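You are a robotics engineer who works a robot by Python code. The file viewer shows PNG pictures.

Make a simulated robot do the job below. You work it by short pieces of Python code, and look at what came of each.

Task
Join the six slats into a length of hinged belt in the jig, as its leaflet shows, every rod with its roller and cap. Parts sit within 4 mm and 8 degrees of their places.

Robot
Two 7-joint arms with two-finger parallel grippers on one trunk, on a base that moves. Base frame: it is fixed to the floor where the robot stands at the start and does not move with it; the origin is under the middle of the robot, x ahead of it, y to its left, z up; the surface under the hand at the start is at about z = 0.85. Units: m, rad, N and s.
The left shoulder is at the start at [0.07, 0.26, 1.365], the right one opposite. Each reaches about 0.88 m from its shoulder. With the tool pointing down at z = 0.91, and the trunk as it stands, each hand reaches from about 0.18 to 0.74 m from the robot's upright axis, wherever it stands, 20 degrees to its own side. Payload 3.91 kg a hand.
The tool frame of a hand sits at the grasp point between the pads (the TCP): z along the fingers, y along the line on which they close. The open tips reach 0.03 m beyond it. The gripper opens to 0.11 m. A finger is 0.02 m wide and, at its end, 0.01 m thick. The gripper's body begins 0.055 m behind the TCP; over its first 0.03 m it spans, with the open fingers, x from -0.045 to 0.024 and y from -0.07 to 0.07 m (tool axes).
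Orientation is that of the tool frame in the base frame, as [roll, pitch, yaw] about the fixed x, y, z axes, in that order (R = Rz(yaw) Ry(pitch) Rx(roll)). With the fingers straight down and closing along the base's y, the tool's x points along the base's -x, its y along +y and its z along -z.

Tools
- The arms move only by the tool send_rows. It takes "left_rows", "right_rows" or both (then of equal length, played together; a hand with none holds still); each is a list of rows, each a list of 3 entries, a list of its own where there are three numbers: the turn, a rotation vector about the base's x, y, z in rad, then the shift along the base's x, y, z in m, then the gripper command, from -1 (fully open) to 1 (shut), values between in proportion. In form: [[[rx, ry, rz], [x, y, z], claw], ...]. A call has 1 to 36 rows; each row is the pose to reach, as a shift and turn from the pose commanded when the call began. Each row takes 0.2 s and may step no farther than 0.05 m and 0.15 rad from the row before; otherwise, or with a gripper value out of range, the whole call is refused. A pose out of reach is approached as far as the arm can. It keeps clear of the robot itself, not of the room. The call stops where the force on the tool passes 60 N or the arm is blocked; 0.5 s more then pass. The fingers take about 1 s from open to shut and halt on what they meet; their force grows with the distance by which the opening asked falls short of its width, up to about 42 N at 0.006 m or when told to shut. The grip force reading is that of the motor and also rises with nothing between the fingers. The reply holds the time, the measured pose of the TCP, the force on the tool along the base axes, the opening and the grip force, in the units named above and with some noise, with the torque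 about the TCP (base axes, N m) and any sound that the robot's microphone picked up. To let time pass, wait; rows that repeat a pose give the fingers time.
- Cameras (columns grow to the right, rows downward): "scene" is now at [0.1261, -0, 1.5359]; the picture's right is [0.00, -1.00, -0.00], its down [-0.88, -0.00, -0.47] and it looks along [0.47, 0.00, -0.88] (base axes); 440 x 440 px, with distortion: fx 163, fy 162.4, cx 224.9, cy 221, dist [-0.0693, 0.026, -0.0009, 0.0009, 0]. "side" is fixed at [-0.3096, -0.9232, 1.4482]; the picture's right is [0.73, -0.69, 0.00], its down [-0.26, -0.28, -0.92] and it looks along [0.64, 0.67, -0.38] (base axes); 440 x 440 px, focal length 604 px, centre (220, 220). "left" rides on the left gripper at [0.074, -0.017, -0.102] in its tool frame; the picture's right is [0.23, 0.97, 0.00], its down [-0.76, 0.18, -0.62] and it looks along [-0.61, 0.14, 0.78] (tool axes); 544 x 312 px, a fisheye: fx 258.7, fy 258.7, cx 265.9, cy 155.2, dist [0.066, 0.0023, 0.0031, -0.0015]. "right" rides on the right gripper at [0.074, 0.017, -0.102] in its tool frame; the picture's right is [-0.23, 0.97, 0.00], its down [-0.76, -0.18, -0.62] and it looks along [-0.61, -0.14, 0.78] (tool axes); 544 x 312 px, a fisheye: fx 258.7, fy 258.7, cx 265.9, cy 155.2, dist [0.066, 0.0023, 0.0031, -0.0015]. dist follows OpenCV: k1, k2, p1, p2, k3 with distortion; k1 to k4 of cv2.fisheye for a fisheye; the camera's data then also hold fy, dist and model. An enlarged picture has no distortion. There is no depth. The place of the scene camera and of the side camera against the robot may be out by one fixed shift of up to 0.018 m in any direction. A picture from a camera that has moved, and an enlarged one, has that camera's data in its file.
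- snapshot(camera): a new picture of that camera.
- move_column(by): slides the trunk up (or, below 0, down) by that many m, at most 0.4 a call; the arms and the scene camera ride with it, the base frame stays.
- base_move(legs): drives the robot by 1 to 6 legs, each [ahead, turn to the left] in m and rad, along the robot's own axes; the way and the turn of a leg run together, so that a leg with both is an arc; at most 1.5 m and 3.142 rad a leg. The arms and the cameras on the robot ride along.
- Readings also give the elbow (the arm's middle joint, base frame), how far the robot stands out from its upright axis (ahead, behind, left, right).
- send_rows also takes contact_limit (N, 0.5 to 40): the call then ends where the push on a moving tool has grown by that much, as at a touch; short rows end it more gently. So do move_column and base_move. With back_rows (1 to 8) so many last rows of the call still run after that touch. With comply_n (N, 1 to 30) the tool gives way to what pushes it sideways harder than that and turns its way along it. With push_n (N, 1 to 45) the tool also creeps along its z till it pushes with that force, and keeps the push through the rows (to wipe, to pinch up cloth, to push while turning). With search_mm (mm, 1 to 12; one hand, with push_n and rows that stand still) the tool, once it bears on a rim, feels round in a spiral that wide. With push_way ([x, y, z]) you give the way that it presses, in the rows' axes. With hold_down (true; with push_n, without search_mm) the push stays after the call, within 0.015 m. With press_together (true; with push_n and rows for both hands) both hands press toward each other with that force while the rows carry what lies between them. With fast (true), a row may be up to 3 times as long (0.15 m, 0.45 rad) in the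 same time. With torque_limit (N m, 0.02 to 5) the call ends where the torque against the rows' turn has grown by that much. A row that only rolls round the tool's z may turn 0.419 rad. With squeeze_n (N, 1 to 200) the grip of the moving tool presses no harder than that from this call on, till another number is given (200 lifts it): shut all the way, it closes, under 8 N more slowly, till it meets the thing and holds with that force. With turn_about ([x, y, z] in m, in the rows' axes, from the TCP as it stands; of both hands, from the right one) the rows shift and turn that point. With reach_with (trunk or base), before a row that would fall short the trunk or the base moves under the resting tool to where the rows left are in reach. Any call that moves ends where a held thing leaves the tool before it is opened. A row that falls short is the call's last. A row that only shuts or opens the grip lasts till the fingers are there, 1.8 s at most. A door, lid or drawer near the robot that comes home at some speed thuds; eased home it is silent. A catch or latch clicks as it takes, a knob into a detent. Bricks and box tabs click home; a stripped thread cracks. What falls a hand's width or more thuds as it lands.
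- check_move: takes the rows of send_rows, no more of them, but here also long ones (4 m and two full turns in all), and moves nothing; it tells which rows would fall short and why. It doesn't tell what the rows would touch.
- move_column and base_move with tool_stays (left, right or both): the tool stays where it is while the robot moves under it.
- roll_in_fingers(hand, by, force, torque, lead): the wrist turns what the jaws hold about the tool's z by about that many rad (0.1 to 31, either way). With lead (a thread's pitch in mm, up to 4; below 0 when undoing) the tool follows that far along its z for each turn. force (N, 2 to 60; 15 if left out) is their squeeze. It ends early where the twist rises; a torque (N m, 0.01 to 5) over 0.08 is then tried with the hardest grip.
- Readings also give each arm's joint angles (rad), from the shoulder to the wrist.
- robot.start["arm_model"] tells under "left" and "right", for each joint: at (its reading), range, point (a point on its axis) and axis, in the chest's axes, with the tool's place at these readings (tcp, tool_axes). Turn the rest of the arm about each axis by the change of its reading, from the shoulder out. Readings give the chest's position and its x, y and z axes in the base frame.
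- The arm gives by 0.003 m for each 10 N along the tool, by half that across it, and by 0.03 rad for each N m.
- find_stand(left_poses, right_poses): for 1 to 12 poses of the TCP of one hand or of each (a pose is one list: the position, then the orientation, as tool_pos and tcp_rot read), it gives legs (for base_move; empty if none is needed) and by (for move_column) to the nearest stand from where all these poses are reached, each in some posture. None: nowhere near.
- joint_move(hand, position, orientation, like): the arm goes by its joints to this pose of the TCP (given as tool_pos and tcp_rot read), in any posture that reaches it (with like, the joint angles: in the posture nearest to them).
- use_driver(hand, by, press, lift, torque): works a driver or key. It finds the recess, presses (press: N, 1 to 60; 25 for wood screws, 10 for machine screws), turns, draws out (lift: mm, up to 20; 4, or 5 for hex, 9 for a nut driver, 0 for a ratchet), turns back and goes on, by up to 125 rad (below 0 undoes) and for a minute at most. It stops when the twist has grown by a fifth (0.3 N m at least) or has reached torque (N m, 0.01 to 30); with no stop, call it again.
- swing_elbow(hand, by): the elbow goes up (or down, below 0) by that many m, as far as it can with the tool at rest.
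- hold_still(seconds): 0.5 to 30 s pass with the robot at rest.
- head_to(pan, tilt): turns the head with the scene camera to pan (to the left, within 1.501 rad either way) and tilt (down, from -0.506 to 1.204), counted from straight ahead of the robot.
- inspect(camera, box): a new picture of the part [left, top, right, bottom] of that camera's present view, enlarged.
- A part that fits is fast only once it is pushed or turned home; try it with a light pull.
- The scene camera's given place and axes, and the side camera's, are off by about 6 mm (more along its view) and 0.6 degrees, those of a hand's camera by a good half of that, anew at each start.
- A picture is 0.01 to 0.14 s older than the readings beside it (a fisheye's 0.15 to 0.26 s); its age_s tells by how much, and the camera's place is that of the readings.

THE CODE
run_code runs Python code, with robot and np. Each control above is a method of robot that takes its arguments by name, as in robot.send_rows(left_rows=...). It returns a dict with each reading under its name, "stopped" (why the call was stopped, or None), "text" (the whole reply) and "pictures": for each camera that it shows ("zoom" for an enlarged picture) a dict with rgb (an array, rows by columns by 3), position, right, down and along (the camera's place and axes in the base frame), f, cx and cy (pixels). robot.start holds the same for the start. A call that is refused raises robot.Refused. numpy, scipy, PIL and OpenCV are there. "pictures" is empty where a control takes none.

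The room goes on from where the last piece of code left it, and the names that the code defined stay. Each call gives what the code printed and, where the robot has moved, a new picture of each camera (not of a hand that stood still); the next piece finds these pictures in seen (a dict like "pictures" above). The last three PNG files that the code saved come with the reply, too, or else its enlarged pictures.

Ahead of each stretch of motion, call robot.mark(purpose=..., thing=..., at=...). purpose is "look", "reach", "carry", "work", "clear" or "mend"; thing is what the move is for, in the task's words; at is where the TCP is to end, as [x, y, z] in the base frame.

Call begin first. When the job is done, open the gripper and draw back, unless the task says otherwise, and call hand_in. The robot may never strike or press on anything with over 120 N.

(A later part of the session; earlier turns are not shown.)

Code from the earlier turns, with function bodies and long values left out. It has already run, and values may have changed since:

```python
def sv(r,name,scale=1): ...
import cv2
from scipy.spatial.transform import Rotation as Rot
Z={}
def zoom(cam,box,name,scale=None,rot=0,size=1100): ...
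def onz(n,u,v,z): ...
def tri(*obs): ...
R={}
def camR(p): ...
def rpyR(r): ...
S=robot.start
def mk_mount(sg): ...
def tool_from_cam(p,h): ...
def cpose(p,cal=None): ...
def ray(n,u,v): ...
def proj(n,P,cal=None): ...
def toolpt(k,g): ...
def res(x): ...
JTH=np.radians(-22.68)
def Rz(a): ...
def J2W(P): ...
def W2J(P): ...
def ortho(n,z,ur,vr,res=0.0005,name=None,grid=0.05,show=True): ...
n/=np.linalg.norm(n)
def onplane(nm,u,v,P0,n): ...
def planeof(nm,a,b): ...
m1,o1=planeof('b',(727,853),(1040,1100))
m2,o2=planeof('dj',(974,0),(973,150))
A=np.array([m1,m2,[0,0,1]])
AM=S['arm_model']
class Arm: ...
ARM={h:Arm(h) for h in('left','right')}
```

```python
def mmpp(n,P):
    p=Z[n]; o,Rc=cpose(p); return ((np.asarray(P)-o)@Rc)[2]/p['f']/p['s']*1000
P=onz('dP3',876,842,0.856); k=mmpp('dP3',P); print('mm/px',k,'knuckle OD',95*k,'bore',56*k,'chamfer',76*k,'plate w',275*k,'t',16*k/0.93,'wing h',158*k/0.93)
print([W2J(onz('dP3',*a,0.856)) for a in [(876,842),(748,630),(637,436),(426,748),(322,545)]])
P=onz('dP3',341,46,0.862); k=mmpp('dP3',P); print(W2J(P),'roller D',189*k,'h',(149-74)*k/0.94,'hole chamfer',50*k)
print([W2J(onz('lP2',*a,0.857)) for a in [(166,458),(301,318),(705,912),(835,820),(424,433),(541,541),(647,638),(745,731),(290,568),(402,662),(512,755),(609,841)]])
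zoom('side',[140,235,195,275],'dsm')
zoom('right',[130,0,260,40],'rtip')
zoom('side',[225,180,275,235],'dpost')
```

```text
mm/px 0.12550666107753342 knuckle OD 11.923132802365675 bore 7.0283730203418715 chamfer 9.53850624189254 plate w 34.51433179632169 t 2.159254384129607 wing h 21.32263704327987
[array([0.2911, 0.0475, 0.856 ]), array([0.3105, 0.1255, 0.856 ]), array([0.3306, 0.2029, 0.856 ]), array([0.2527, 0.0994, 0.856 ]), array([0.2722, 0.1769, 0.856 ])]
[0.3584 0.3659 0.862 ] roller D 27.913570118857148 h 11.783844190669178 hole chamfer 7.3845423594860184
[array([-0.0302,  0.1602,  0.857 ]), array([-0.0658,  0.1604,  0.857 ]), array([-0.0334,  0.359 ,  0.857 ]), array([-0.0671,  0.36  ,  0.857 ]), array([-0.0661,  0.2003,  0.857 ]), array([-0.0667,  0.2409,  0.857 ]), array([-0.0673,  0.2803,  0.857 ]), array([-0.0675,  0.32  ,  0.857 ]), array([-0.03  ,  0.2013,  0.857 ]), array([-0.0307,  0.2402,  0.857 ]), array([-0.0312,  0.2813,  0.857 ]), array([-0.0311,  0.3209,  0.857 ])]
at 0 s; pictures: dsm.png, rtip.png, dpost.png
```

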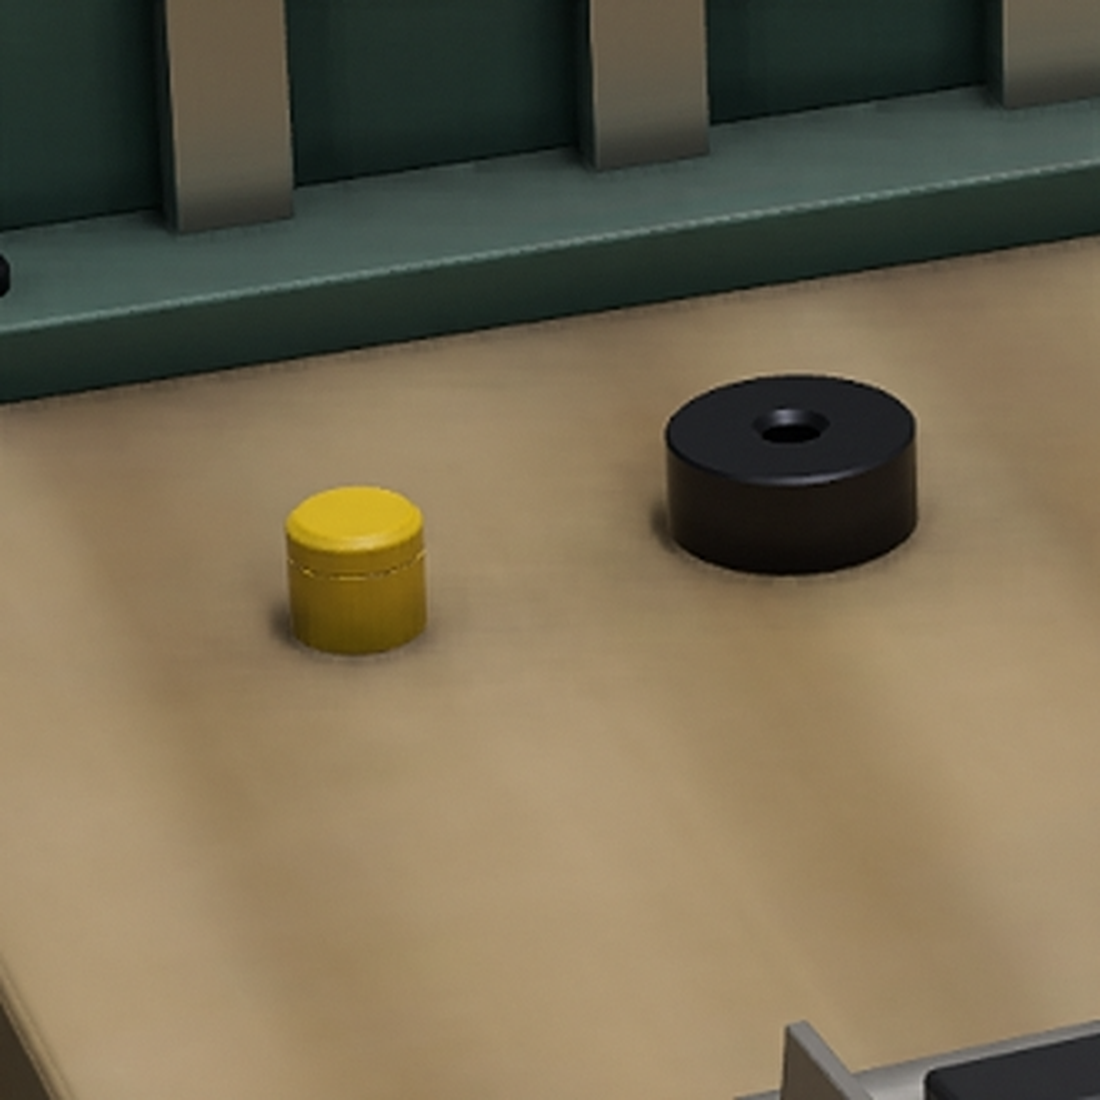

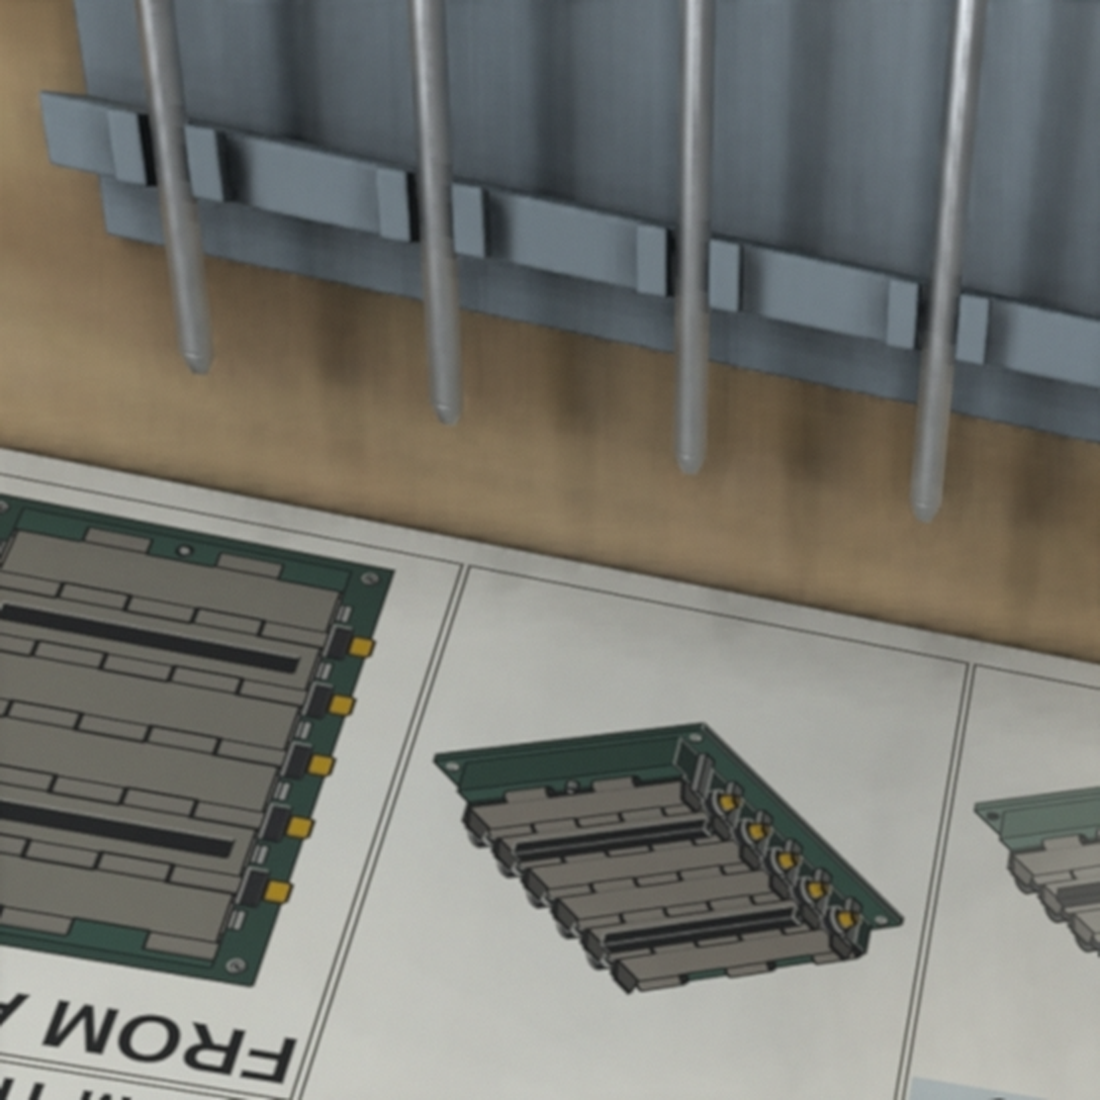

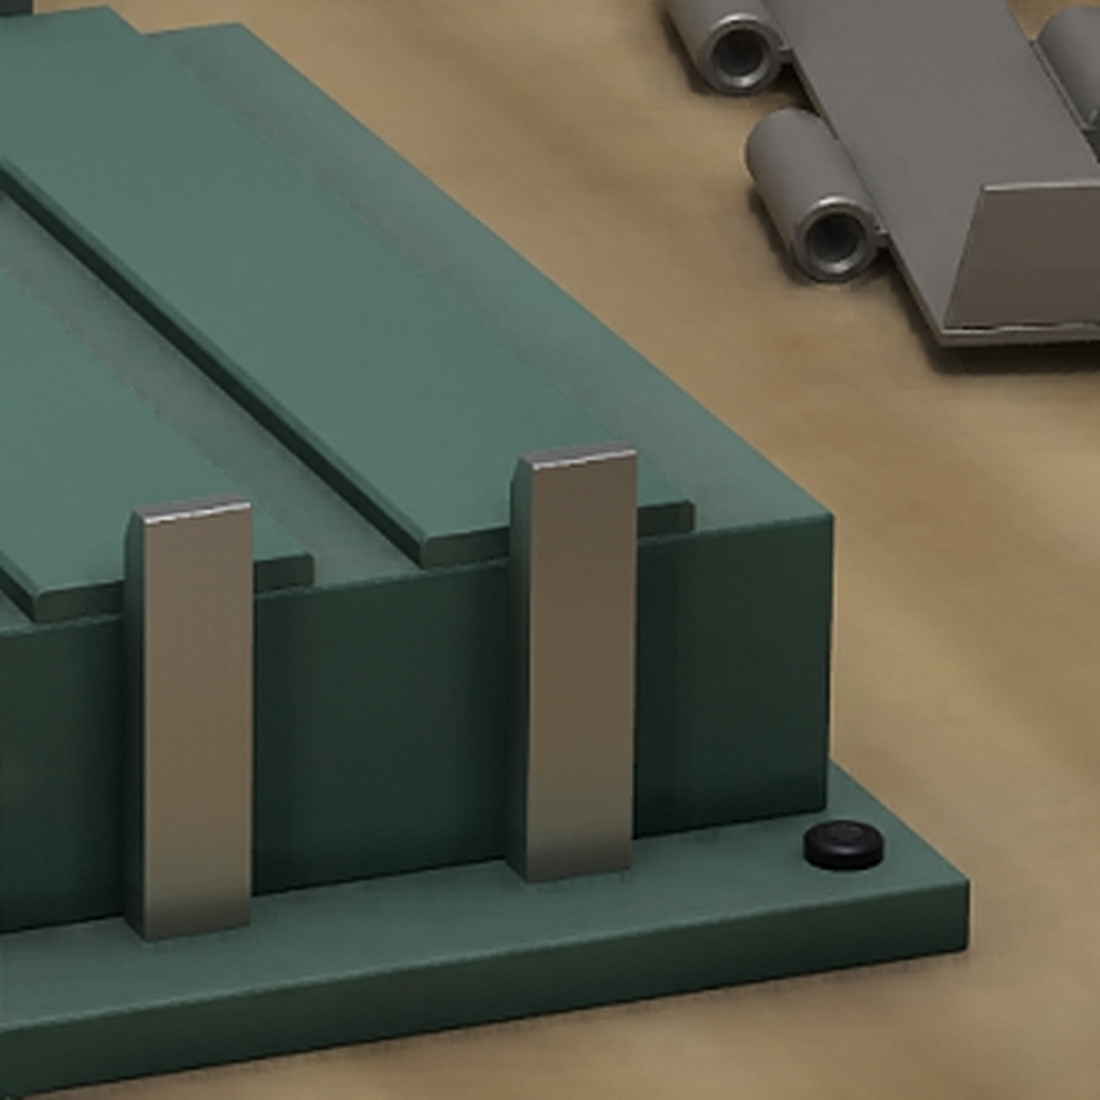

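```python
print('post base',W2J(onz('dpost',527,882,0.86)),W2J(onz('dpost',630,868,0.86)),W2J(onz('dpost',507,860,0.86)))
ev=Rz(JTH)@[0,1,0]; eu=Rz(JTH)@[1,0,0]
Pb=onz('dpost',527,882,0.86)
print('post top',W2J(onplane('dpost',533,467,Pb,ev)))
Pc=R['FR']; print('land',[W2J(onplane('dpost',*a,Pc,ev)) for a in [(833,516),(693,503),(693,531),(423,541),(423,568)]])
P=onz('dsm',355,516,0.864); k=mmpp('dsm',P); print('cap',W2J(P),138*k,(624-516)*k/0.89)
print('rod head',W2J(tri(('dC2',211,858),('sr',370,797))[0]),W2J(tri(('dC2',336,836),('sr',380,760))[0]))
RD=np.diag([-1.,1,-1])
def Ry(a): return Rot.from_euler('y',a).as_matrix()
def Rx(a): return Rot.from_euler('x',a).as_matrix()
def TO(yaw,tilt=0,roll=0): return Rz(np.radians(yaw))@Ry(np.radians(tilt))@Rx(np.radians(roll))@RD
def sdbox(P,lo,hi):
    c=(np.array(lo)+hi)/2; h=(np.array(hi)-lo)/2; d=np.abs(P-c)-h
    return np.linalg.norm(np.maximum(d,0),axis=-1)+np.minimum(d.max(-1),0)
la=np.arctan2(0.2562-0.1085,1.117-0.853); RL=Ry(la)
def env(P):
    Q=(P-[0.1085,0,0.853])@RL
    return {'wallL':0.51-P[:,1],'wallB':0.407-P[:,0],'table':sdbox(P,[-0.195,-2,0.8],[0.4,0.485,0.85]),
      'jig':sdbox(P,[-0.162,-0.108,0.85],[0.162,0.108,0.905]),'leaf':sdbox(Q,[0,-0.686,0],[0.006,-0.264,0.303]),
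      'rib':np.maximum(sdbox(P,[0.11,-0.605,0.85],[0.29,-0.345,1.06]),np.maximum(-Q[:,0],(P[:,0]-0.29)*0.96+(P[:,2]-0.853)*0.28))}
def handpts(h,w=0.05):
    sg=1 if h=='left' else -1; L=[]
    for x in(-0.035,0.014):
        for y in np.linspace(-0.053,0.053,5):
            for z in(-0.065,-0.1): L.append((x,y,z,0.011))
    for y in(-1,1):
        L.append((0,y*(w/2+0.008),-0.055,0.012))
        L.append((0,y*(w/2+0.008),-0.025,0.010))
    L+= [(0,0,-0.125,0.04),(0,0,-0.155,0.043),(0.085,-0.02*sg,-0.115,0.024),(0.05,-0.01*sg,-0.135,0.015)]
    return np.array(L)
def bodypts(h,q,w=0.05):
    c,Rc,Ps,As=ARM[h].fk(q); H=handpts(h,w)
    L=[np.c_[c+H[:,:3]@Rc.T,H[:,3]]]
    def seg(a,b,r,n): L.append(np.c_[np.linspace(a,b,n),np.full(n,r)])
    seg(Ps[1],Ps[3],0.062,5); seg(Ps[3]-0.03*As[3],Ps[3]+0.03*As[3],0.06,2); seg(Ps[3],Ps[4],0.045,6)
    seg(Ps[4]-0.028*As[4],Ps[4]+0.028*As[4],0.045,2); seg(Ps[5]-0.012*As[5],Ps[5]+0.012*As[5],0.047,2)
    return np.vstack(L)
def c2j(B,P): return P@Rz(np.radians(B[2])).T+[B[0],B[1],B[3]]
def clear(h,q,B,w=0.05):
    b=bodypts(h,q,w); e=env(c2j(B,b[:,:3])); m={k:(v-b[:,3]).min() for k,v in e.items()}
    m['chest']=(sdbox(b[-12:,:3],[-0.1,-0.135,-0.2],[0.16,0.135,0.2])-b[-12:,3]).min()+0.01
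    k=min(m,key=m.get); return m[k],k
def tochest(B,p,Rt):
    Rb=Rz(np.radians(B[2])); return Rb.T@(np.array(p,float)-[B[0],B[1],B[3]]),Rb.T@Rt
rng=np.random.default_rng(0)
def family(h,B,p,Rt,seeds=6,q0=None):
    a=ARM[h]; pc,Rc=tochest(B,p,Rt); out=[]
    for i in range(seeds):
        s0=(a.at.copy() if q0 is None else np.array(q0)) if i==0 else np.r_[rng.uniform([0,0,-2,0.4,-1.2,-1],[2,1.3,0.5,2,1,1]),0]
        if i or q0 is None:
            _,Rq,_,As=a.fk(s0); s0[6]=np.clip((s0[6]+np.arctan2(np.cross(Rq[:,0],Rc[:,0])@As[6],Rq[:,0]@Rc[:,0])+np.pi)%(2*np.pi)-np.pi,-2.9,2.9)
        q,e=a.ik(pc,Rc,s0)
        if e>0 or any(np.abs(np.array(f)-q).max(1).min()<0.25 for f in out): continue
        fam=[q]
        for sg in(1,-1):
            qq=q.copy(); nprev=None
            for _ in range(50):
                c,_,Ps,As=a.fk(qq); J=np.vstack([np.cross(As,c-Ps).T,As.T]); n=np.linalg.svd(J)[2][-1]
                n=n*(sg*np.sign(n[2]+1e-9)) if nprev is None else n*np.sign(n@nprev)
                nprev=n; q2=qq+0.15*n
                if (q2<a.rng[:,0]).any() or (q2>a.rng[:,1]).any(): break
                qq,e=a.ik(pc,Rc,q2,10)
                if e>0: break
                fam=fam+[qq] if sg>0 else [qq]+fam
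        out.append(fam)
    return out
def report(nm,h,B,p,Rt,w=0.05,seeds=6):
    F=family(h,B,p,Rt,seeds)
    if not F: print(nm,'NONE'); return
    for f in F:
        cl=[clear(h,q,B,w) for q in f]; i=int(np.argmax([c[0] for c in cl])); j=int(np.argmin([c[0] for c in cl]))
        print(nm,'n',len(f),'ok',sum(c[0]>0.005 for c in cl),'best %.3f %s'%cl[i],'worst %.3f %s'%cl[j],np.round(f[i],2),'elb',np.round(c2j(B,ARM[h].fk(f[i])[2][3]),2))
import time; t=time.time()
B=(-0.42,-0.10,0,1.365)
for nm,h,p,Rt in [('P1','left',(-0.05,0.425,0.881),TO(185)),('P2','left',(-0.05,0.26,0.881),TO(90)),('P2b','left',(-0.05,0.26,0.881),TO(-90)),('C1','left',(0.125,0.34,0.89),TO(-90)),
  ('P3','left',(0.29,0.15,0.881),TO(-104)),('P4','left',(0.28,-0.12,0.881),TO(-110)),('P4r','right',(0.28,-0.12,0.881),TO(70)),('C2','right',(-0.03,-0.355,0.89),TO(184)),
  ('s1','left',(-0.125,0,0.93),TO(-90)),('s6','left',(0.125,0,0.93),TO(-90)),('s2r','right',(-0.075,0,0.94),TO(90)),
  ('rod5','right',(-0.14,-0.62,0.895),TO(0)),('ins1','right',(-0.1,-0.345,0.925),TO(90)),('ins1e','right',(-0.1,-0.11,0.925),TO(90)),('ins5','right',(0.1,-0.345,0.925),TO(90)),
  ('put1','left',(-0.1,0.14,0.925),TO(90,45)),('put5','left',(0.1,0.14,0.925),TO(90,45)),('put1b','left',(-0.1,0.14,0.925),TO(-90,-45)),('put5b','left',(0.1,0.14,0.925),TO(-90,-45))]:
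    report(nm,h,B,p,Rt)
print(time.time()-t)
```

```text
post base [ 0.1186 -0.1067  0.86  ] [ 0.1321 -0.1072  0.86  ] [ 0.119  -0.0995  0.86  ]
post top [ 0.1186 -0.1067  0.9144]
land [array([ 0.1617, -0.0997,  0.8994]), array([ 0.1429, -0.0997,  0.9038]), array([ 0.143 , -0.0997,  0.9001]), array([ 0.1073, -0.0997,  0.9038]), array([ 0.1073, -0.0997,  0.9003])]
cap [-0.1341 -0.1944  0.864 ] 15.079926448990195 13.26031636941004
rod head [-0.1503 -0.4414  0.8753] [-0.1353 -0.4411  0.8748]
P1 n 19 ok 0 best -0.047 wallL worst -0.060 wallL [ 0.26  1.06 -0.44  1.58 -1.43 -0.49 -1.33] elb [-0.27  0.48  1.18]
P1 n 11 ok 11 best 0.020 wallL worst 0.020 wallL [ 1.12  0.02  1.79  1.59  1.38 -0.45  0.04] elb [-0.01  0.2   1.19]
P2 n 13 ok 2 best 0.016 wallL worst -0.008 wallL [ 1.51  0.8  -2.46  1.97 -0.68 -0.36 -2.12] elb [-0.07  0.42  1.32]
P2 n 16 ok 16 best 0.046 table worst 0.046 table [-0.06  0.09  0.17  1.98  0.26 -1.95  1.16] elb [-0.34  0.2   0.99]
P2b n 13 ok 2 best 0.016 wallL worst -0.008 wallL [ 1.51  0.8  -2.46  1.97 -0.68 -0.36  1.02] elb [-0.07  0.42  1.32]
C1 n 16 ok 16 best 0.055 table worst 0.045 wallL [ 1.53  0.64 -2.48  1.27 -0.65  0.21  0.74] elb [-0.04  0.37  1.33]
C1 n 26 ok 26 best 0.055 table worst 0.055 table [ 0.63  0.18  0.7   1.01 -1.43 -1.84 -0.82] elb [-0.12  0.25  1.08]
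P3 NONE
P4 NONE
P4r NONE
C2 n 11 ok 11 best 0.055 table worst 0.055 table [ 1.55  0.46 -2.49  1.98 -0.69 -0.34 -0.27] elb [-0.   -0.51  1.33]
C2 n 4 ok 4 best 0.055 table worst 0.055 table [ 0.02  0.2  -0.31  1.99  0.5  -1.99  2.93] elb [-0.31 -0.43  0.99]
s1 n 8 ok 8 best 0.040 jig worst 0.040 jig [ 1.24  0.16 -1.93  2.19 -1.43 -0.5   2.05] elb [0.   0.19 1.23]
s6 n 12 ok 12 best 0.040 jig worst 0.040 jig [ 1.38  0.15 -1.88  1.29 -1.19 -0.08  1.14] elb [0.02 0.19 1.29]
s6 n 18 ok 18 best 0.040 jig worst 0.040 jig [ 0.51 -0.32  0.18  1.33 -1.02 -2.   -0.61] elb [-0.15  0.05  1.06]
s2r n 5 ok 5 best 0.050 jig worst 0.050 jig [ 1.35 -0.32 -1.93  1.54 -1.27 -0.2   1.87] elb [-0.01 -0.21  1.28]
rod5 n 22 ok 22 best 0.060 table worst 0.060 table [ 1.29  1.41 -2.13  1.95 -0.78 -0.32  1.99] elb [-0.27 -0.73  1.32]
rod5 n 9 ok 9 best 0.060 table worst 0.060 table [-0.    0.03  0.86  1.97  0.05 -1.99 -0.91] elb [-0.33 -0.39  0.99]
ins1 n 8 ok 8 best 0.090 table worst 0.090 table [ 1.57  0.45 -2.49  2.26 -0.78 -0.53  1.59] elb [-0.   -0.51  1.34]
ins1e n 9 ok 9 best 0.035 jig worst 0.035 jig [ 1.31 -0.07 -1.97  1.91 -1.3  -0.37  1.98] elb [ 0.01 -0.31  1.26]
ins5 n 12 ok 12 best 0.016 leaf worst 0.016 leaf [ 1.42  0.51 -1.96  1.55 -1.1  -0.13  1.04] elb [-0.01 -0.52  1.3 ]
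ins5 n 9 ok 9 best 0.016 leaf worst 0.016 leaf [ 0.36 -0.13  0.21  1.63 -0.47 -2.   -1.3 ] elb [-0.19 -0.32  1.02]
put1 n 23 ok 2 best 0.020 wallL worst -0.044 wallL [ 0.01  0.72 -0.16  2.   -1.45 -0.12 -2.71] elb [-0.32  0.41  1.08]
put5 n 20 ok 20 best 0.052 jig worst 0.034 wallL [ 0.7   0.65 -0.71  1.25 -1.35  0.07 -2.92] elb [-0.13  0.37  1.14]
put1b n 23 ok 2 best 0.020 wallL worst -0.044 wallL [ 0.01  0.73 -0.16  2.   -1.45 -0.12  0.43] elb [-0.32  0.41  1.08]
put1b n 1 ok 1 best 0.052 jig worst 0.052 jig [ 1.42  0.11  2.56  2.    1.4  -0.11  0.96] elb [0.02 0.22 1.28]
put5b n 20 ok 20 best 0.052 jig worst 0.034 wallL [ 0.67  0.61 -0.61  1.22 -1.41  0.01  0.19] elb [-0.13  0.36  1.13]
3.592223882675171
at 0 s; pictures: none, as the robot has not moved
```

```python
def rotm(ax,a):
    a=np.asarray(a,float); c,s=np.cos(a),np.sin(a); M=np.zeros(a.shape+(3,3)); i,j,k={'x':(0,1,2),'y':(1,2,0),'z':(2,0,1)}[ax]
    M[...,i,i]=1; M[...,j,j]=c; M[...,k,k]=c; M[...,j,k]=-s; M[...,k,j]=s; return M
MIR=np.diag([1.,-1,1]); SH=np.array([0.0697,0.2602,0]); E0=np.array([0.031,0,-0.3783]); F0=np.array([-0.031,0,-0.232]); L56=0.0776; L6T=0.19
Q4G=np.linspace(0.22,2.513,60); LIM=ARM['left'].rng
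def allik(h,pc,Rc,n=49):
    if h=='right': pc=MIR@pc; Rc=MIR@Rc@MIR
    R7=Rc@RD.T; W6=pc-L6T*Rc[:,2]; r=R7.T@(SH-W6); D=np.linalg.norm(r)
    q5=np.linspace(-1.46,1.46,n)
    s4=np.einsum('nji,j->ni',rotm('y',-Q4G),-E0)-F0
    s5=np.einsum('mji,nj->mni',rotm('x',q5),s4)+[0,0,L56]; Dn=np.linalg.norm(s5,axis=-1)
    ok=(Dn[:,0]>=D)&(Dn[:,-1]<=D)
    if not ok.any(): return np.zeros((0,7))
    q5=q5[ok]; q4=np.array([np.interp(-D,-d,Q4G) for d in Dn[ok]])
    s=np.einsum('nji,nj->ni',rotm('x',q5),np.einsum('nji,j->ni',rotm('y',-q4),-E0)-F0)+[0,0,L56]
    rho=np.hypot(s[:,0],s[:,2]); ph=np.arctan2(s[:,0],s[:,2]); ok=np.abs(r[2])<=rho
    out=[]
    for sg in(1,-1):
        a4,a5,ss=q4[ok],q5[ok],s[ok]; q6=-(ph[ok]+sg*np.arccos(r[2]/rho[ok]))
        s6=np.einsum('nji,nj->ni',rotm('y',-q6),ss); q7=(np.arctan2(s6[:,1],s6[:,0])-np.arctan2(r[1],r[0])+np.pi)%(2*np.pi)-np.pi
        Rw=rotm('y',-a4)@rotm('x',a5)@rotm('y',-q6)@rotm('z',q7); R3=R7@Rw.transpose(0,2,1)
        q2=np.arcsin(np.clip(-R3[:,1,2],-1,1)); q1=-np.arctan2(R3[:,0,2],R3[:,2,2]); q3=np.arctan2(R3[:,1,0],R3[:,1,1])
        out.append(np.c_[q1,q2,q3,a4,a5,q6,q7]); w=lambda a:(a+np.pi)%(2*np.pi)-np.pi
        out.append(np.c_[w(q1+np.pi),np.pi-q2,w(q3+np.pi),a4,a5,q6,q7])
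    Q=np.vstack(out); return Q[((Q>=LIM[:,0])&(Q<=LIM[:,1])).all(1)]
def vfk(h,Q):
    Q=np.atleast_2d(Q); R3=rotm('y',-Q[:,0])@rotm('x',Q[:,1])@rotm('z',Q[:,2]); E=SH+R3@E0; R4=R3@rotm('y',-Q[:,3]); W5=E+R4@F0
    R5=R4@rotm('x',Q[:,4]); W6=W5-L56*R5[:,:,2]; R7=R5@rotm('y',-Q[:,5])@rotm('z',Q[:,6]); T=W6-L6T*R7[:,:,2]; Rt=R7@RD
    o=dict(S=np.tile(SH,(len(Q),1)),E=E,W5=W5,W6=W6,T=T,a4=R4[:,:,1],a5=R4[:,:,0],a6=R5[:,:,1])
    if h=='right': o={k:v@MIR for k,v in o.items()}; Rt=MIR@Rt@MIR
    o['R']=Rt; return o
def vbody(h,Q,w=0.05):
    o=vfk(h,Q); H=handpts(h,w); P=[o['T'][:,None]+np.einsum('nij,mj->nmi',o['R'],H[:,:3])]; r=list(H[:,3])
    for a,b,rad,n in[(o['S'],o['E'],0.062,5),(o['E']-0.03*o['a4'],o['E']+0.03*o['a4'],0.06,2),(o['E'],o['W5'],0.045,6),(o['W5']-0.028*o['a5'],o['W5']+0.028*o['a5'],0.045,2),(o['W6']-0.012*o['a6'],o['W6']+0.012*o['a6'],0.047,2)]:
        P.append(np.linspace(a,b,n,axis=1)); r+=[rad]*n
    return np.concatenate(P,1),np.array(r)
def vclear(h,Q,B,w=0.05,armonly=False,names=False):
    P,r=vbody(h,Q,w)
    if armonly: P,r=P[:,-17:],r[-17:]
    e=env(c2j(B,P.reshape(-1,3))); ks=list(e); M=[(e[k].reshape(len(P),-1)-r).min(1) for k in ks]
    M.append((sdbox(P[:,-12:],[-0.1,-0.135,-0.2],[0.16,0.135,0.2])-r[-12:]).min(1)+0.01); ks.append('chest'); M=np.array(M)
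    return (M.min(0),[ks[i] for i in M.argmin(0)]) if names else M.min(0)
for h in ARM:
    c,Rc,_,_=ARM[h].fk(ARM[h].at); o=vfk(h,ARM[h].at); print(c,o['T'],np.abs(o['R'][0]-Rc).max()); Q=allik(h,c,Rc); print(len(Q)); print(np.round(Q,2)[:40:3]); print(np.abs(vfk(h,Q)['T']-c).max())
def up(Q): return Q[(Q[:,2]<-0.0)&(Q[:,5]>-1.3)&(Q[:,4]<0.5)]
def score(h,B,p,Rt):
    Q=up(allik(h,*tochest(B,p,Rt)))
    if len(Q)<3: return 0,-1,-1
    c=vclear(h,Q,B,armonly=True); return len(Q),c.max(),c.min()
t=time.time(); print(score('left',B,(-0.05,0.26,0.881),TO(-90)),time.time()-t)
```

```text
[ 0.6082  0.1736 -0.2156] [[ 0.608   0.1736 -0.2158]] 0.00011661507875068247
13
[[ 1.77  0.28 -1.8   1.27 -1.46  0.24  2.56]
 [ 1.87  0.26 -2.02  1.33 -1.28  0.37  2.64]
 [ 1.96  0.22 -2.21  1.38 -1.1   0.47  2.73]
 [ 2.03  0.17 -2.38  1.42 -0.91  0.55  2.82]
 [ 2.08  0.12 -2.53  1.45 -0.73  0.6   2.92]]
2.3988471459679417e-05
[ 0.5253 -0.2867 -0.1889] [[ 0.5251 -0.2868 -0.1892]] 0.00020127782351344806
18
[[ 1.9   0.66 -1.83  1.78 -1.46  0.24  2.68]
 [ 2.03  0.62 -2.06  1.81 -1.28  0.31  2.71]
 [ 2.14  0.56 -2.27  1.83 -1.1   0.36  2.76]
 [ 2.23  0.49 -2.46  1.85 -0.91  0.41  2.81]
 [ 2.24 -0.35  2.49  1.86  0.79  0.44 -2.96]
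 [-1.11  2.52  1.08  1.81 -1.28  0.31  2.71]]
1.7859399881414717e-05
(15, np.float64(0.025698884949874656), np.float64(-0.00770108641856454)) 0.0056226253509521484
at 0 s; pictures: none, as the robot has not moved
```

```python
def tipT(part,Rt,d=0.027): return np.array(part)-d*Rt[:,2]
TG={'P1':('left',[((-0.05,0.425,0.881),TO(185))]),'P2':('left',[((-0.05,0.26,0.881),TO(-90))]),'C1':('left',[((0.125,0.34,0.89),TO(-90))]),
 'P3':('left',[((0.29,0.15,0.881),TO(-104))]),'P4':('left',[((0.28,-0.12,0.881),TO(-110))]),'P4r':('right',[((0.28,-0.12,0.881),TO(70))]),'C2':('right',[((-0.03,-0.355,0.89),TO(184))]),
 's1':('left',[((-0.125,0,0.93),TO(-90))]),'s6':('left',[((0.125,0,0.93),TO(-90))]),'s2r':('right',[((-0.075,0,0.94),TO(90))]),'s5r':('right',[((0.075,0,0.94),TO(90))]),
 'rod5':('right',[((-0.14,-0.62,0.895),TO(0))]),'rod1':('right',[((-0.14,-0.44,0.895),TO(0))]),'ins1':('right',[((-0.1,-0.345,0.925),TO(90))]),'ins1e':('right',[((-0.1,-0.11,0.925),TO(90))]),'ins5':('right',[((0.1,-0.345,0.925),TO(90))]),'ins5e':('right',[((0.1,-0.11,0.925),TO(90))]),
 'put1':('left',[((-0.1,0.15,0.925),TO(-90,-45))]),'put5':('left',[((0.1,0.15,0.925),TO(-90,-45))])}
for nm,pp,yaws in[('rC',(0.358,0.366),(185,200,215)),('rB',(0.216,0.437),(190,205,220)),('cB',(0.275,0.44),(190,205,220)),('c2',(0.122,0.205),(180,150,210)),('rN',(-0.082,-0.185),(150,180,210)),('r5',(0.354,-0.408),(105,115,125))]:
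    TG[nm]=('left',[(tipT((*pp,0.858),TO(y,45)),TO(y,45)) for y in yaws])
def evalB(B,keys=None):
    o={}
    for k in keys or TG:
        h,L=TG[k]; o[k]=max([score(h,B,p,Rt) for p,Rt in L],key=lambda s:s[2])
    return o
t=time.time(); RES={}
for u in(-0.52,-0.46,-0.40,-0.35):
  for v in(-0.35,-0.27,-0.2,-0.13,-0.06):
    for th in(-20,0,20):
      for z in(1.25,1.365):
        RES[(u,v,th,z)]=evalB((u,v,th,z))
print(time.time()-t)
rows=sorted(RES,key=lambda B:-sum((s[2]>0.005)+0.5*(s[1]>0.015) for s in RES[B].values()))
for B in rows[:22]:
    print(B,'BAD:',' '.join(k for k,s in RES[B].items() if s[1]<=0.015),'| risky:',' '.join('%s(%.0f/%.0f)'%(k,s[1]*1e3,s[2]*1e3) for k,s in RES[B].items() if s[1]>0.015 and s[2]<=0.005))
```

```text
13.158070802688599
(-0.35, -0.2, 0, 1.365) BAD: P1 P4r s2r s5r r5 | risky: 
(-0.35, -0.13, 0, 1.365) BAD: P1 P2 P4 s2r r5 | risky: put1(16/-40)
(-0.4, -0.13, 20, 1.365) BAD: P1 P3 P4 rC cB r5 | risky: put1(37/-12)
(-0.35, -0.27, 0, 1.365) BAD: P4r s2r s5r ins1e ins5e r5 | risky: P1(26/-4)
(-0.35, -0.13, 20, 1.365) BAD: P1 P3 P4 ins1 rC r5 | risky: put1(30/-26)
(-0.52, -0.13, 0, 1.25) BAD: P3 P4 P4r s5r rC r5 | risky: P1(30/-16) put1(71/-21)
(-0.4, -0.13, 0, 1.365) BAD: P1 P3 P4 P4r s5r r5 | risky: P2(26/1) put1(32/-31)
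(-0.35, -0.27, -20, 1.365) BAD: P4r s1 s2r s5r ins1e ins5e | risky: P1(35/-5) r5(29/-9)
(-0.52, -0.06, 0, 1.25) BAD: P1 P3 P4 P4r put1 rC r5 | risky: P2(35/-5)
(-0.46, -0.13, 0, 1.365) BAD: P1 P3 P4 P4r s5r rC r5 | risky: put1(36/-16)
(-0.46, -0.06, 0, 1.365) BAD: P1 P3 P4 P4r put1 rC r5 | risky: P2(32/-11)
(-0.4, -0.2, -20, 1.365) BAD: P4r s1 s2r s5r ins1e ins5e r5 | risky: P1(24/-17)
(-0.4, -0.2, 20, 1.365) BAD: C1 P3 P4 P4r rC cB r5 | risky: P1(33/-23)
(-0.4, -0.06, 20, 1.365) BAD: P1 P3 P4 s6 put1 rC r5 | risky: P2(41/-2)
(-0.4, -0.27, -20, 1.25) BAD: P4r s1 s2r s5r ins1e ins5e rN | risky: P1(37/3) r5(34/-11)
(-0.4, -0.13, -20, 1.365) BAD: P1 P4r s2r s5r ins1e ins5e r5 | risky: P2(16/4) put1(62/-11)
(-0.35, -0.27, -20, 1.25) BAD: P4r s1 s2r s5r ins1e ins5e rN | risky: P1(37/3) r5(35/5)
(-0.35, -0.2, -20, 1.25) BAD: P4r s1 s2r s5r ins1e ins5e rN | risky: P1(23/-2) r5(34/3)
(-0.35, -0.2, 20, 1.365) BAD: P3 P4 rod1 ins1 rC cB r5 | risky: P1(24/-21) P4r(80/1)
(-0.46, -0.2, 0, 1.25) BAD: P3 P4 P4r s2r s5r rC rN r5 | risky: P1(32/-1)
(-0.46, -0.13, -20, 1.365) BAD: P4 P4r s2r s5r ins1e ins5e put1 r5 | risky: P1(19/-22)
(-0.4, -0.27, -20, 1.365) BAD: P4r s1 s2r s5r rod1 ins1e ins5e r5 | risky: P1(35/-6)
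at 0 s; pictures: none, as the robot has not moved
```

```python
ps=dict(S['pictures']['side']); ps['cam']='side'
for z in(1.1,0.95,0.85,0.7):
    print(z,[(x,np.round(proj(ps,[x,-0.05,z])).tolist()) for x in(0,0.05,0.1,0.15)])
print(robot.check_move(left_rows=[[[0,0,-1.0],[0,0.1,-0.2],-1]]))
TG['P1']=('left',[(tipT((-0.05,0.425,0.853),TO(185,t),0.027),TO(185,t)) for t in(0,)])
TG['P1a']=('left',[(tipT((-0.05,0.425,0.853),TO(185,t),0.027),TO(185,t)) for t in(-20,)])
TG['P1b']=('left',[(tipT((-0.05,0.425,0.853),TO(185,t),0.027),TO(185,t)) for t in(20,)])
for B in [(-0.35,-0.2,0,1.365),(-0.35,-0.2,0,1.42),(-0.35,-0.2,0,1.3),(-0.35,-0.23,0,1.365),(-0.35,-0.23,0,1.3),(-0.35,-0.23,0,1.25),(-0.38,-0.23,0,1.3),(-0.35,-0.23,5,1.3),(-0.35,-0.23,-5,1.3),(-0.35,-0.25,5,1.32),(-0.33,-0.25,5,1.32),(-0.4,-0.25,22,1.365),(-0.42,-0.27,30,1.365),(-0.42,-0.29,45,1.365)]:
    o=evalB(B); print(B,' '.join('%s(%d:%.0f/%.0f)'%(k,s[0],s[1]*1e3,s[2]*1e3) if s[0] else k+'(X)' for k,s in o.items() if s[2]<0.02 or k[:2]=='P1'))
```

```text
1.1 [(0, [-25.0, 210.0]), (0.05, [6.0, 202.0]), (0.1, [36.0, 194.0]), (0.15, [63.0, 187.0])]
0.95 [(0, [-10.0, 296.0]), (0.05, [19.0, 286.0]), (0.1, [46.0, 276.0]), (0.15, [72.0, 267.0])]
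0.85 [(0, [-1.0, 348.0]), (0.05, [27.0, 337.0]), (0.1, [53.0, 326.0]), (0.15, [78.0, 316.0])]
0.7 [(0, [11.0, 419.0]), (0.05, [37.0, 406.0]), (0.1, [62.0, 394.0]), (0.15, [85.0, 382.0])]
{'stopped': None, 'text': 'every row is in reach', 'every row is in reach': '', 'pictures': {}}
(-0.35, -0.2, 0, 1.365) P1(13:12/-15) P4r(X) s2r(X) s5r(X) put1(17:44/18) r5(X) P1a(11:28/-7) P1b(9:6/-7)
(-0.35, -0.2, 0, 1.42) P1(14:15/-15) P4r(X) s2r(X) s5r(X) rod1(X) r5(X) P1a(13:29/-19) P1b(14:8/4)
(-0.35, -0.2, 0, 1.3) P1(20:23/-4) P4r(X) s1(X) s2r(X) s5r(X) rod1(X) ins1(X) ins1e(X) put1(16:46/10) r5(X) P1a(7:24/4) P1b(33:8/-11)
(-0.35, -0.23, 0, 1.365) P1(12:17/-9) P4r(X) s2r(X) s5r(X) ins1e(X) r5(X) P1a(11:30/-6) P1b(9:13/-1)
(-0.35, -0.23, 0, 1.3) P1(20:28/-2) P4r(X) s1(X) s2r(X) s5r(X) rod1(X) ins1e(X) r5(X) P1a(7:28/5) P1b(33:15/-7)
(-0.35, -0.23, 0, 1.25) P1(29:31/8) P4r(X) s1(X) s2r(X) s5r(X) rod5(X) rod1(X) ins1(X) ins1e(X) rN(6:-18/-22) r5(12:-2/-31) P1a(15:27/13) P1b(33:18/-5)
(-0.38, -0.23, 0, 1.3) P1(20:31/-10) P4r(X) s1(X) s2r(X) s5r(X) rod1(X) ins1e(X) r5(X) P1a(7:31/9) P1b(24:17/-9)
(-0.35, -0.23, 5, 1.3) P1(17:30/-10) P4r(X) s1(X) s2r(X) s5r(X) rod5(X) rod1(X) ins1(X) ins1e(X) r5(X) P1a(8:30/8) P1b(18:15/-9)
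(-0.35, -0.23, -5, 1.3) P1(24:27/5) P4r(X) s1(X) s2r(X) s5r(X) rod1(X) ins1e(X) ins5e(X) r5(12:-8/-30) P1a(7:25/3) P1b(33:16/-5)
(-0.35, -0.25, 5, 1.32) P1(12:20/-12) P4r(X) s1(X) s2r(X) s5r(X) rod1(X) ins1e(X) r5(X) P1a(8:31/6) P1b(14:19/-6)
(-0.33, -0.25, 5, 1.32) P1(12:18/-12) P4r(X) s1(X) s2r(X) s5r(X) rod5(X) rod1(X) ins1(14:15/14) ins1e(X) r5(X) P1a(8:31/3) P1b(16:18/-5)
(-0.4, -0.25, 22, 1.365) P1(13:38/-4) C1(X) P3(X) P4(X) rC(X) rB(X) cB(X) r5(X) P1a(X) P1b(16:29/1)
(-0.42, -0.27, 30, 1.365) P1(X) C1(X) P3(X) P4(X) P4r(X) s6(X) rod5(X) put5(X) rC(X) rB(X) cB(X) r5(X) P1a(X) P1b(16:43/15)
(-0.42, -0.29, 45, 1.365) P1(X) C1(X) P3(X) P4(X) P4r(14:80/-4) s6(X) rod5(X) rod1(X) ins1(X) put5(X) rC(X) rB(X) cB(X) r5(X) P1a(X) P1b(X)
at 0 s; pictures: scene, side
```

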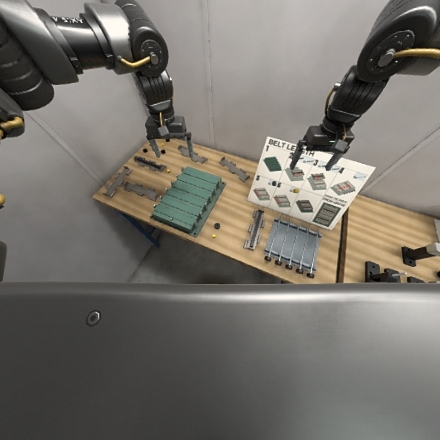

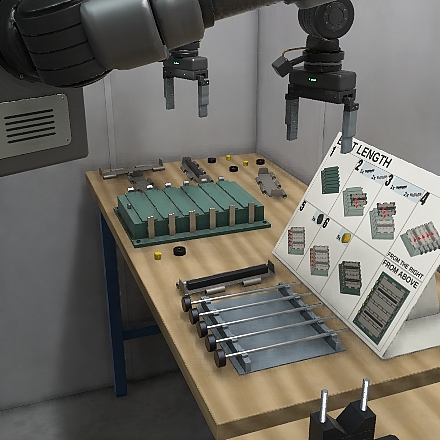

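```python
zoom('side',[70,70,150,180],'a')
zoom('scene',[30,130,130,230],'b')
zoom('left',[420,130,544,312],'c')
```

```text
at 0 s; pictures: a.png, b.png, c.png
```

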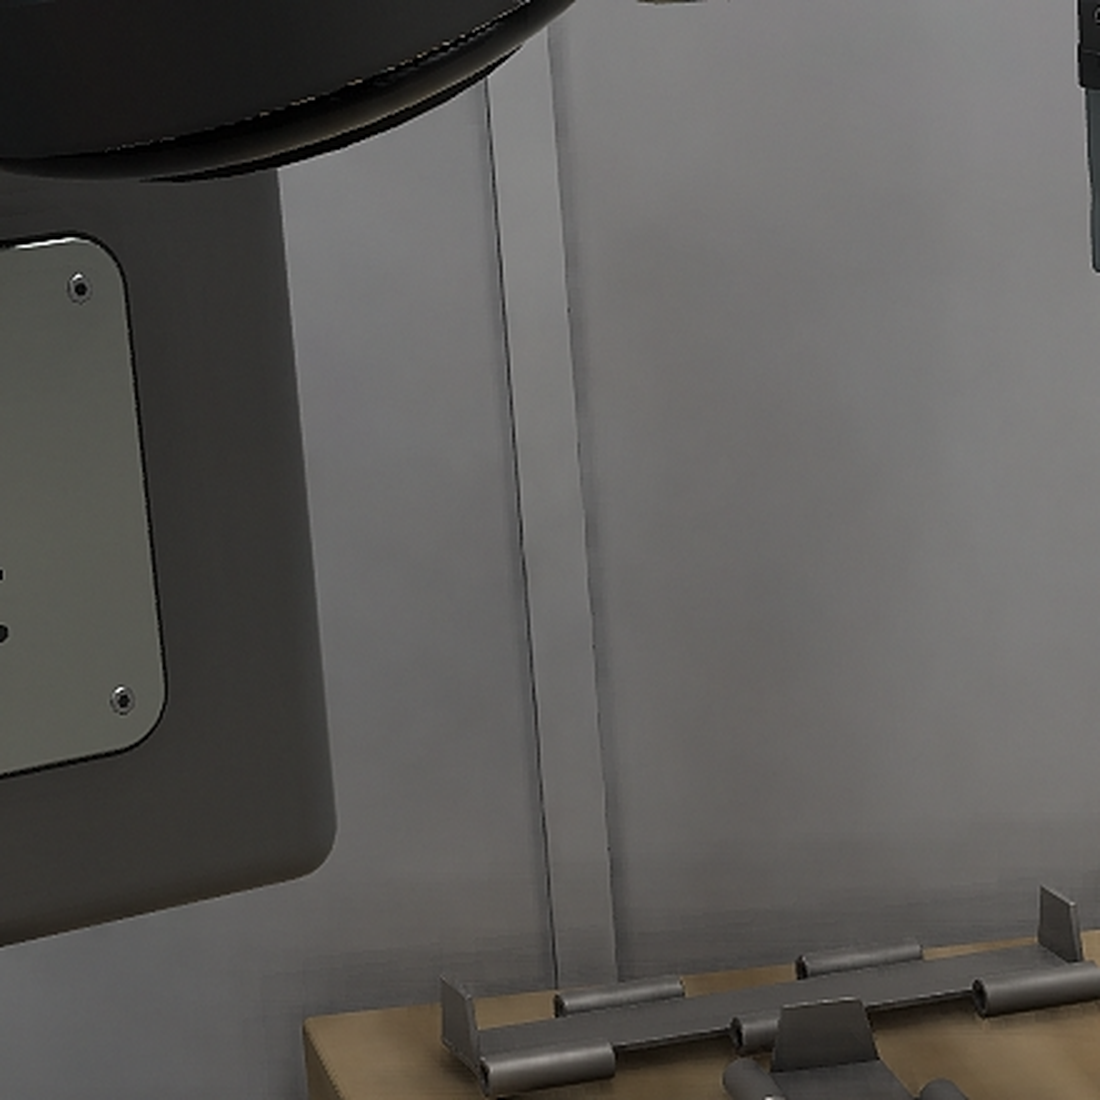

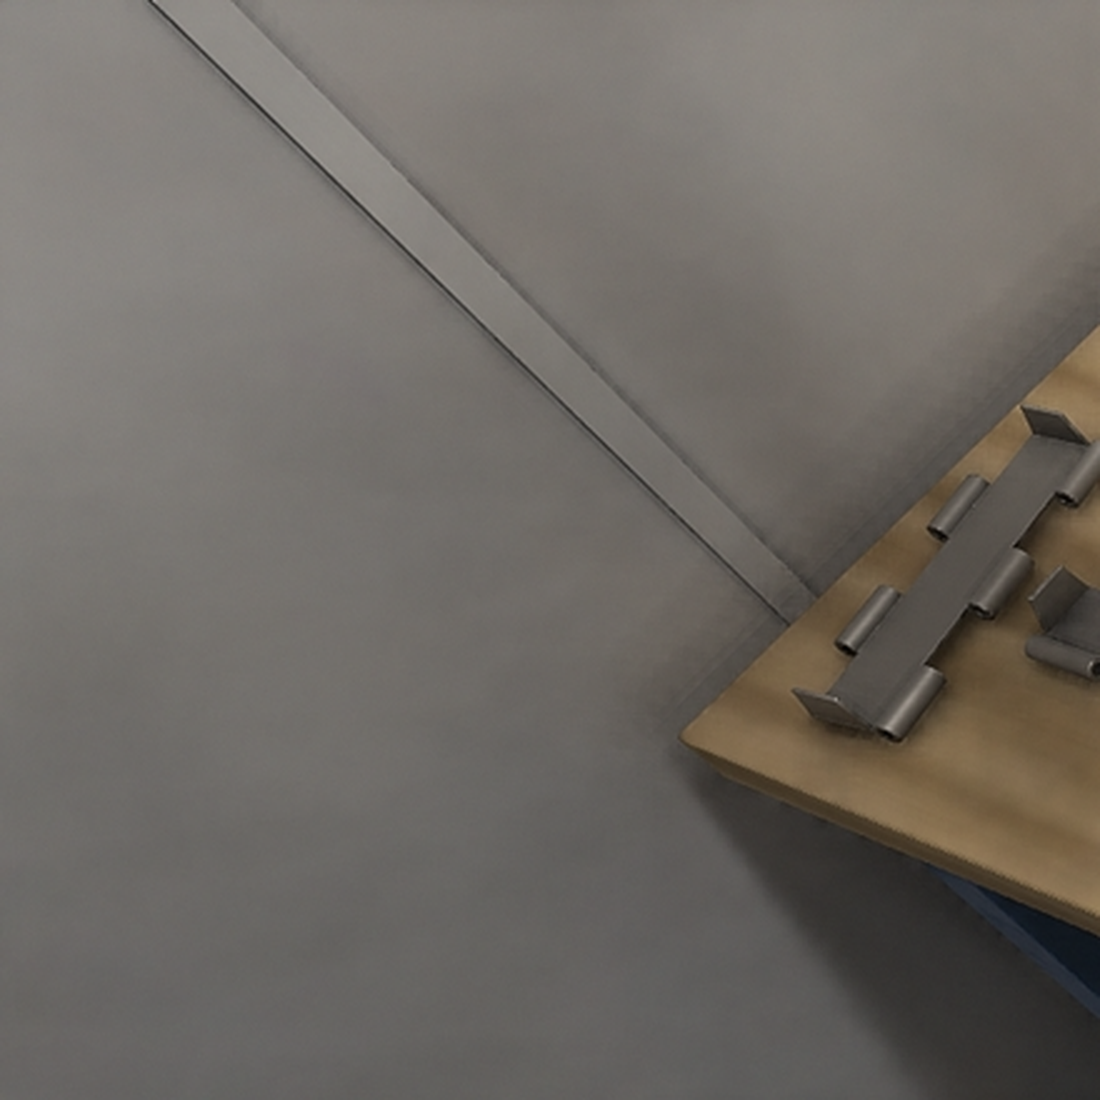

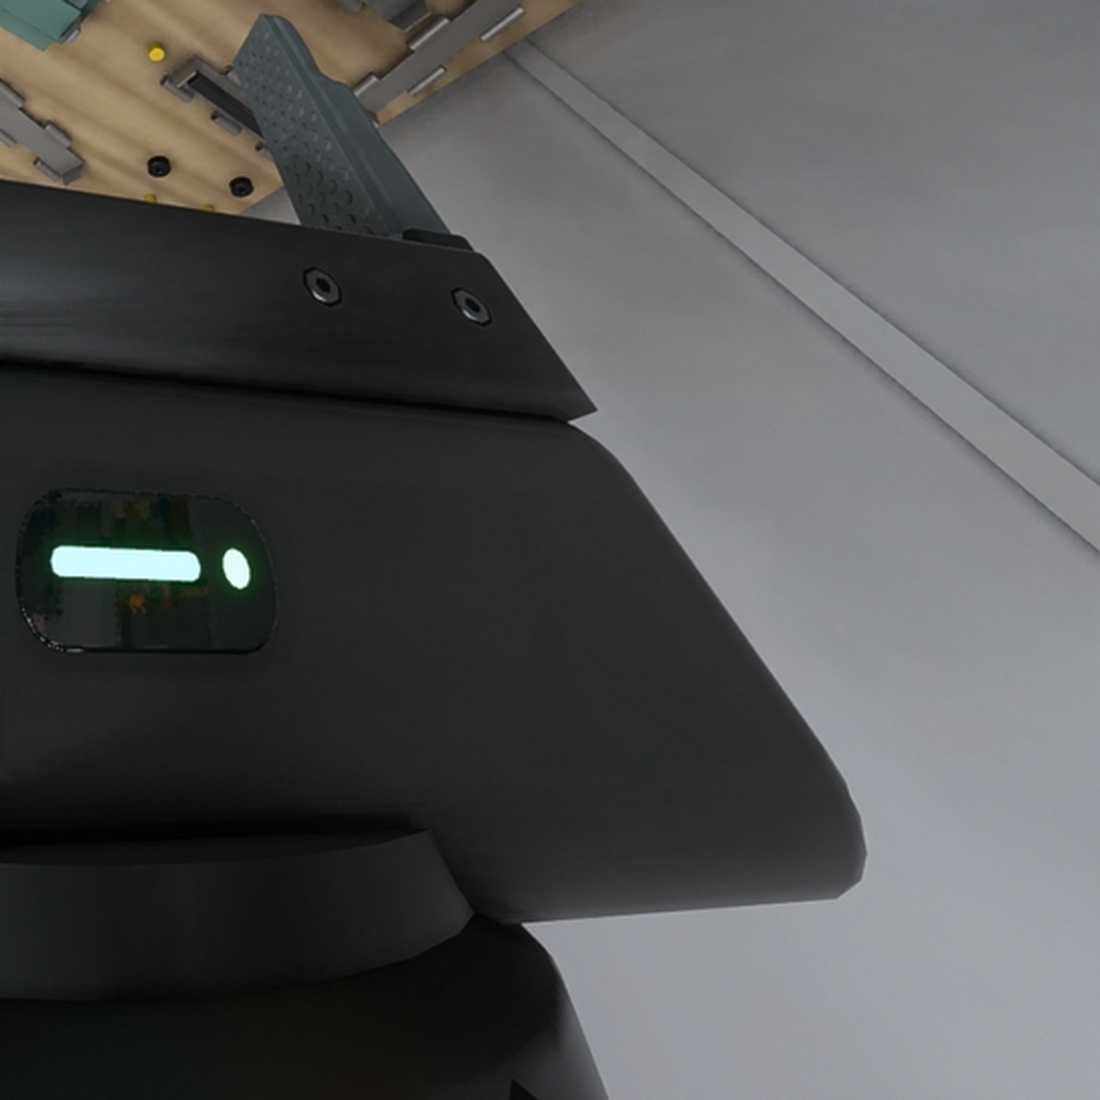

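```python
def vline(L,z=1.0):
    A=[];b=[]
    for nm,a,c in L:
        m,o=planeof(nm,a,c); A.append(m); b.append(m@o)
    A.append([0,0,1]); b.append(z); return W2J(np.linalg.lstsq(np.array(A),np.array(b),rcond=None)[0])
print(vline([('a',(488,80),(557,985)),('c',(526,40),(1100,483))]),vline([('a',(549,30),(618,975)),('c',(506,52),(1100,549))]))
print(vline([('b',(155,0),(790,622)),('c',(526,40),(1100,483))]),vline([('b',(233,0),(815,595)),('c',(506,52),(1100,549))]))
print('P1 corners',[W2J(onz('b',*a,0.856)) for a in[(890,733),(985,612),(1066,500),(846,649),(937,535)]])
del TG['P1a'],TG['P1b']
TG['P1']=('left',[(tipT((-0.05,0.425,0.853),TO(185,t,r),0.027),TO(185,t,r)) for t in(0,) for r in (0,)])
out=[]
for u in(-0.40,-0.35,-0.31,-0.28):
  for v in(-0.38,-0.34,-0.30,-0.26,-0.22):
    for th in(-15,0,10,22):
      for z in(1.25,1.31,1.365,1.42):
        B=(u,v,th,z); s=score('left',B,*TG['P1'][1][0])
        if s[2]>0.008:
            o=evalB(B,['P2','C1','P3','P4','s1','s6']); out.append((B,s,[k for k,x in o.items() if x[2]<0.005]))
for B,s,bad in sorted(out,key=lambda a:(len(a[2]),-a[1][2]))[:30]: print(B,s[0],np.round(s[1:],3),bad)
```

```text
[-0.103   0.5163  1.    ] [-0.0834  0.515   1.    ]
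[-0.1025  0.5111  1.    ] [-0.0832  0.5114  1.    ]
P1 corners [array([-0.1465,  0.3879,  0.856 ]), array([-0.0674,  0.3968,  0.856 ]), array([0.0109, 0.4092, 0.856 ]), array([-0.1142,  0.4441,  0.856 ]), array([-0.0359,  0.4545,  0.856 ])]
(-0.35, -0.38, -15, 1.42) 3 [0.035 0.034] []
(-0.28, -0.38, 0, 1.42) 15 [0.038 0.032] []
(-0.31, -0.38, -15, 1.42) 18 [0.038 0.03 ] []
(-0.28, -0.38, -15, 1.42) 24 [0.038 0.029] []
(-0.31, -0.38, 0, 1.365) 14 [0.038 0.028] []
(-0.35, -0.38, -15, 1.365) 24 [0.038 0.027] []
(-0.31, -0.34, -15, 1.42) 27 [0.038 0.027] []
(-0.35, -0.34, -15, 1.42) 26 [0.038 0.026] []
(-0.28, -0.34, -15, 1.42) 26 [0.038 0.025] []
(-0.28, -0.38, 0, 1.365) 15 [0.038 0.022] []
(-0.31, -0.34, 0, 1.42) 17 [0.038 0.016] []
(-0.28, -0.34, 0, 1.42) 18 [0.038 0.014] []
(-0.28, -0.3, -15, 1.42) 19 [0.037 0.011] []
(-0.35, -0.3, -15, 1.42) 20 [0.038 0.01 ] []
(-0.31, -0.3, -15, 1.42) 19 [0.038 0.01 ] []
(-0.31, -0.38, 0, 1.42) 13 [0.038 0.033] ['P3']
(-0.35, -0.38, -15, 1.31) 10 [0.038 0.033] ['s1']
(-0.35, -0.38, 0, 1.365) 11 [0.038 0.032] ['P3']
(-0.28, -0.38, 0, 1.25) 28 [0.038 0.031] ['s1']
(-0.28, -0.34, 0, 1.31) 17 [0.038 0.03 ] ['s1']
(-0.35, -0.34, 0, 1.42) 15 [0.038 0.029] ['P3']
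(-0.4, -0.38, -15, 1.25) 28 [0.038 0.029] ['s1']
(-0.4, -0.38, -15, 1.365) 18 [0.038 0.029] ['P3']
(-0.4, -0.34, -15, 1.42) 21 [0.038 0.029] ['P3']
(-0.28, -0.38, 10, 1.365) 12 [0.037 0.029] ['P3']
(-0.4, -0.34, -15, 1.365) 19 [0.038 0.028] ['P3']
(-0.31, -0.38, -15, 1.365) 28 [0.038 0.026] ['s1']
(-0.28, -0.38, -15, 1.365) 23 [0.038 0.026] ['s1']
(-0.31, -0.34, 10, 1.42) 15 [0.038 0.025] ['P3']
(-0.31, -0.3, 0, 1.31) 17 [0.036 0.023] ['s1']
at 0 s; pictures: none, as the robot has not moved
```

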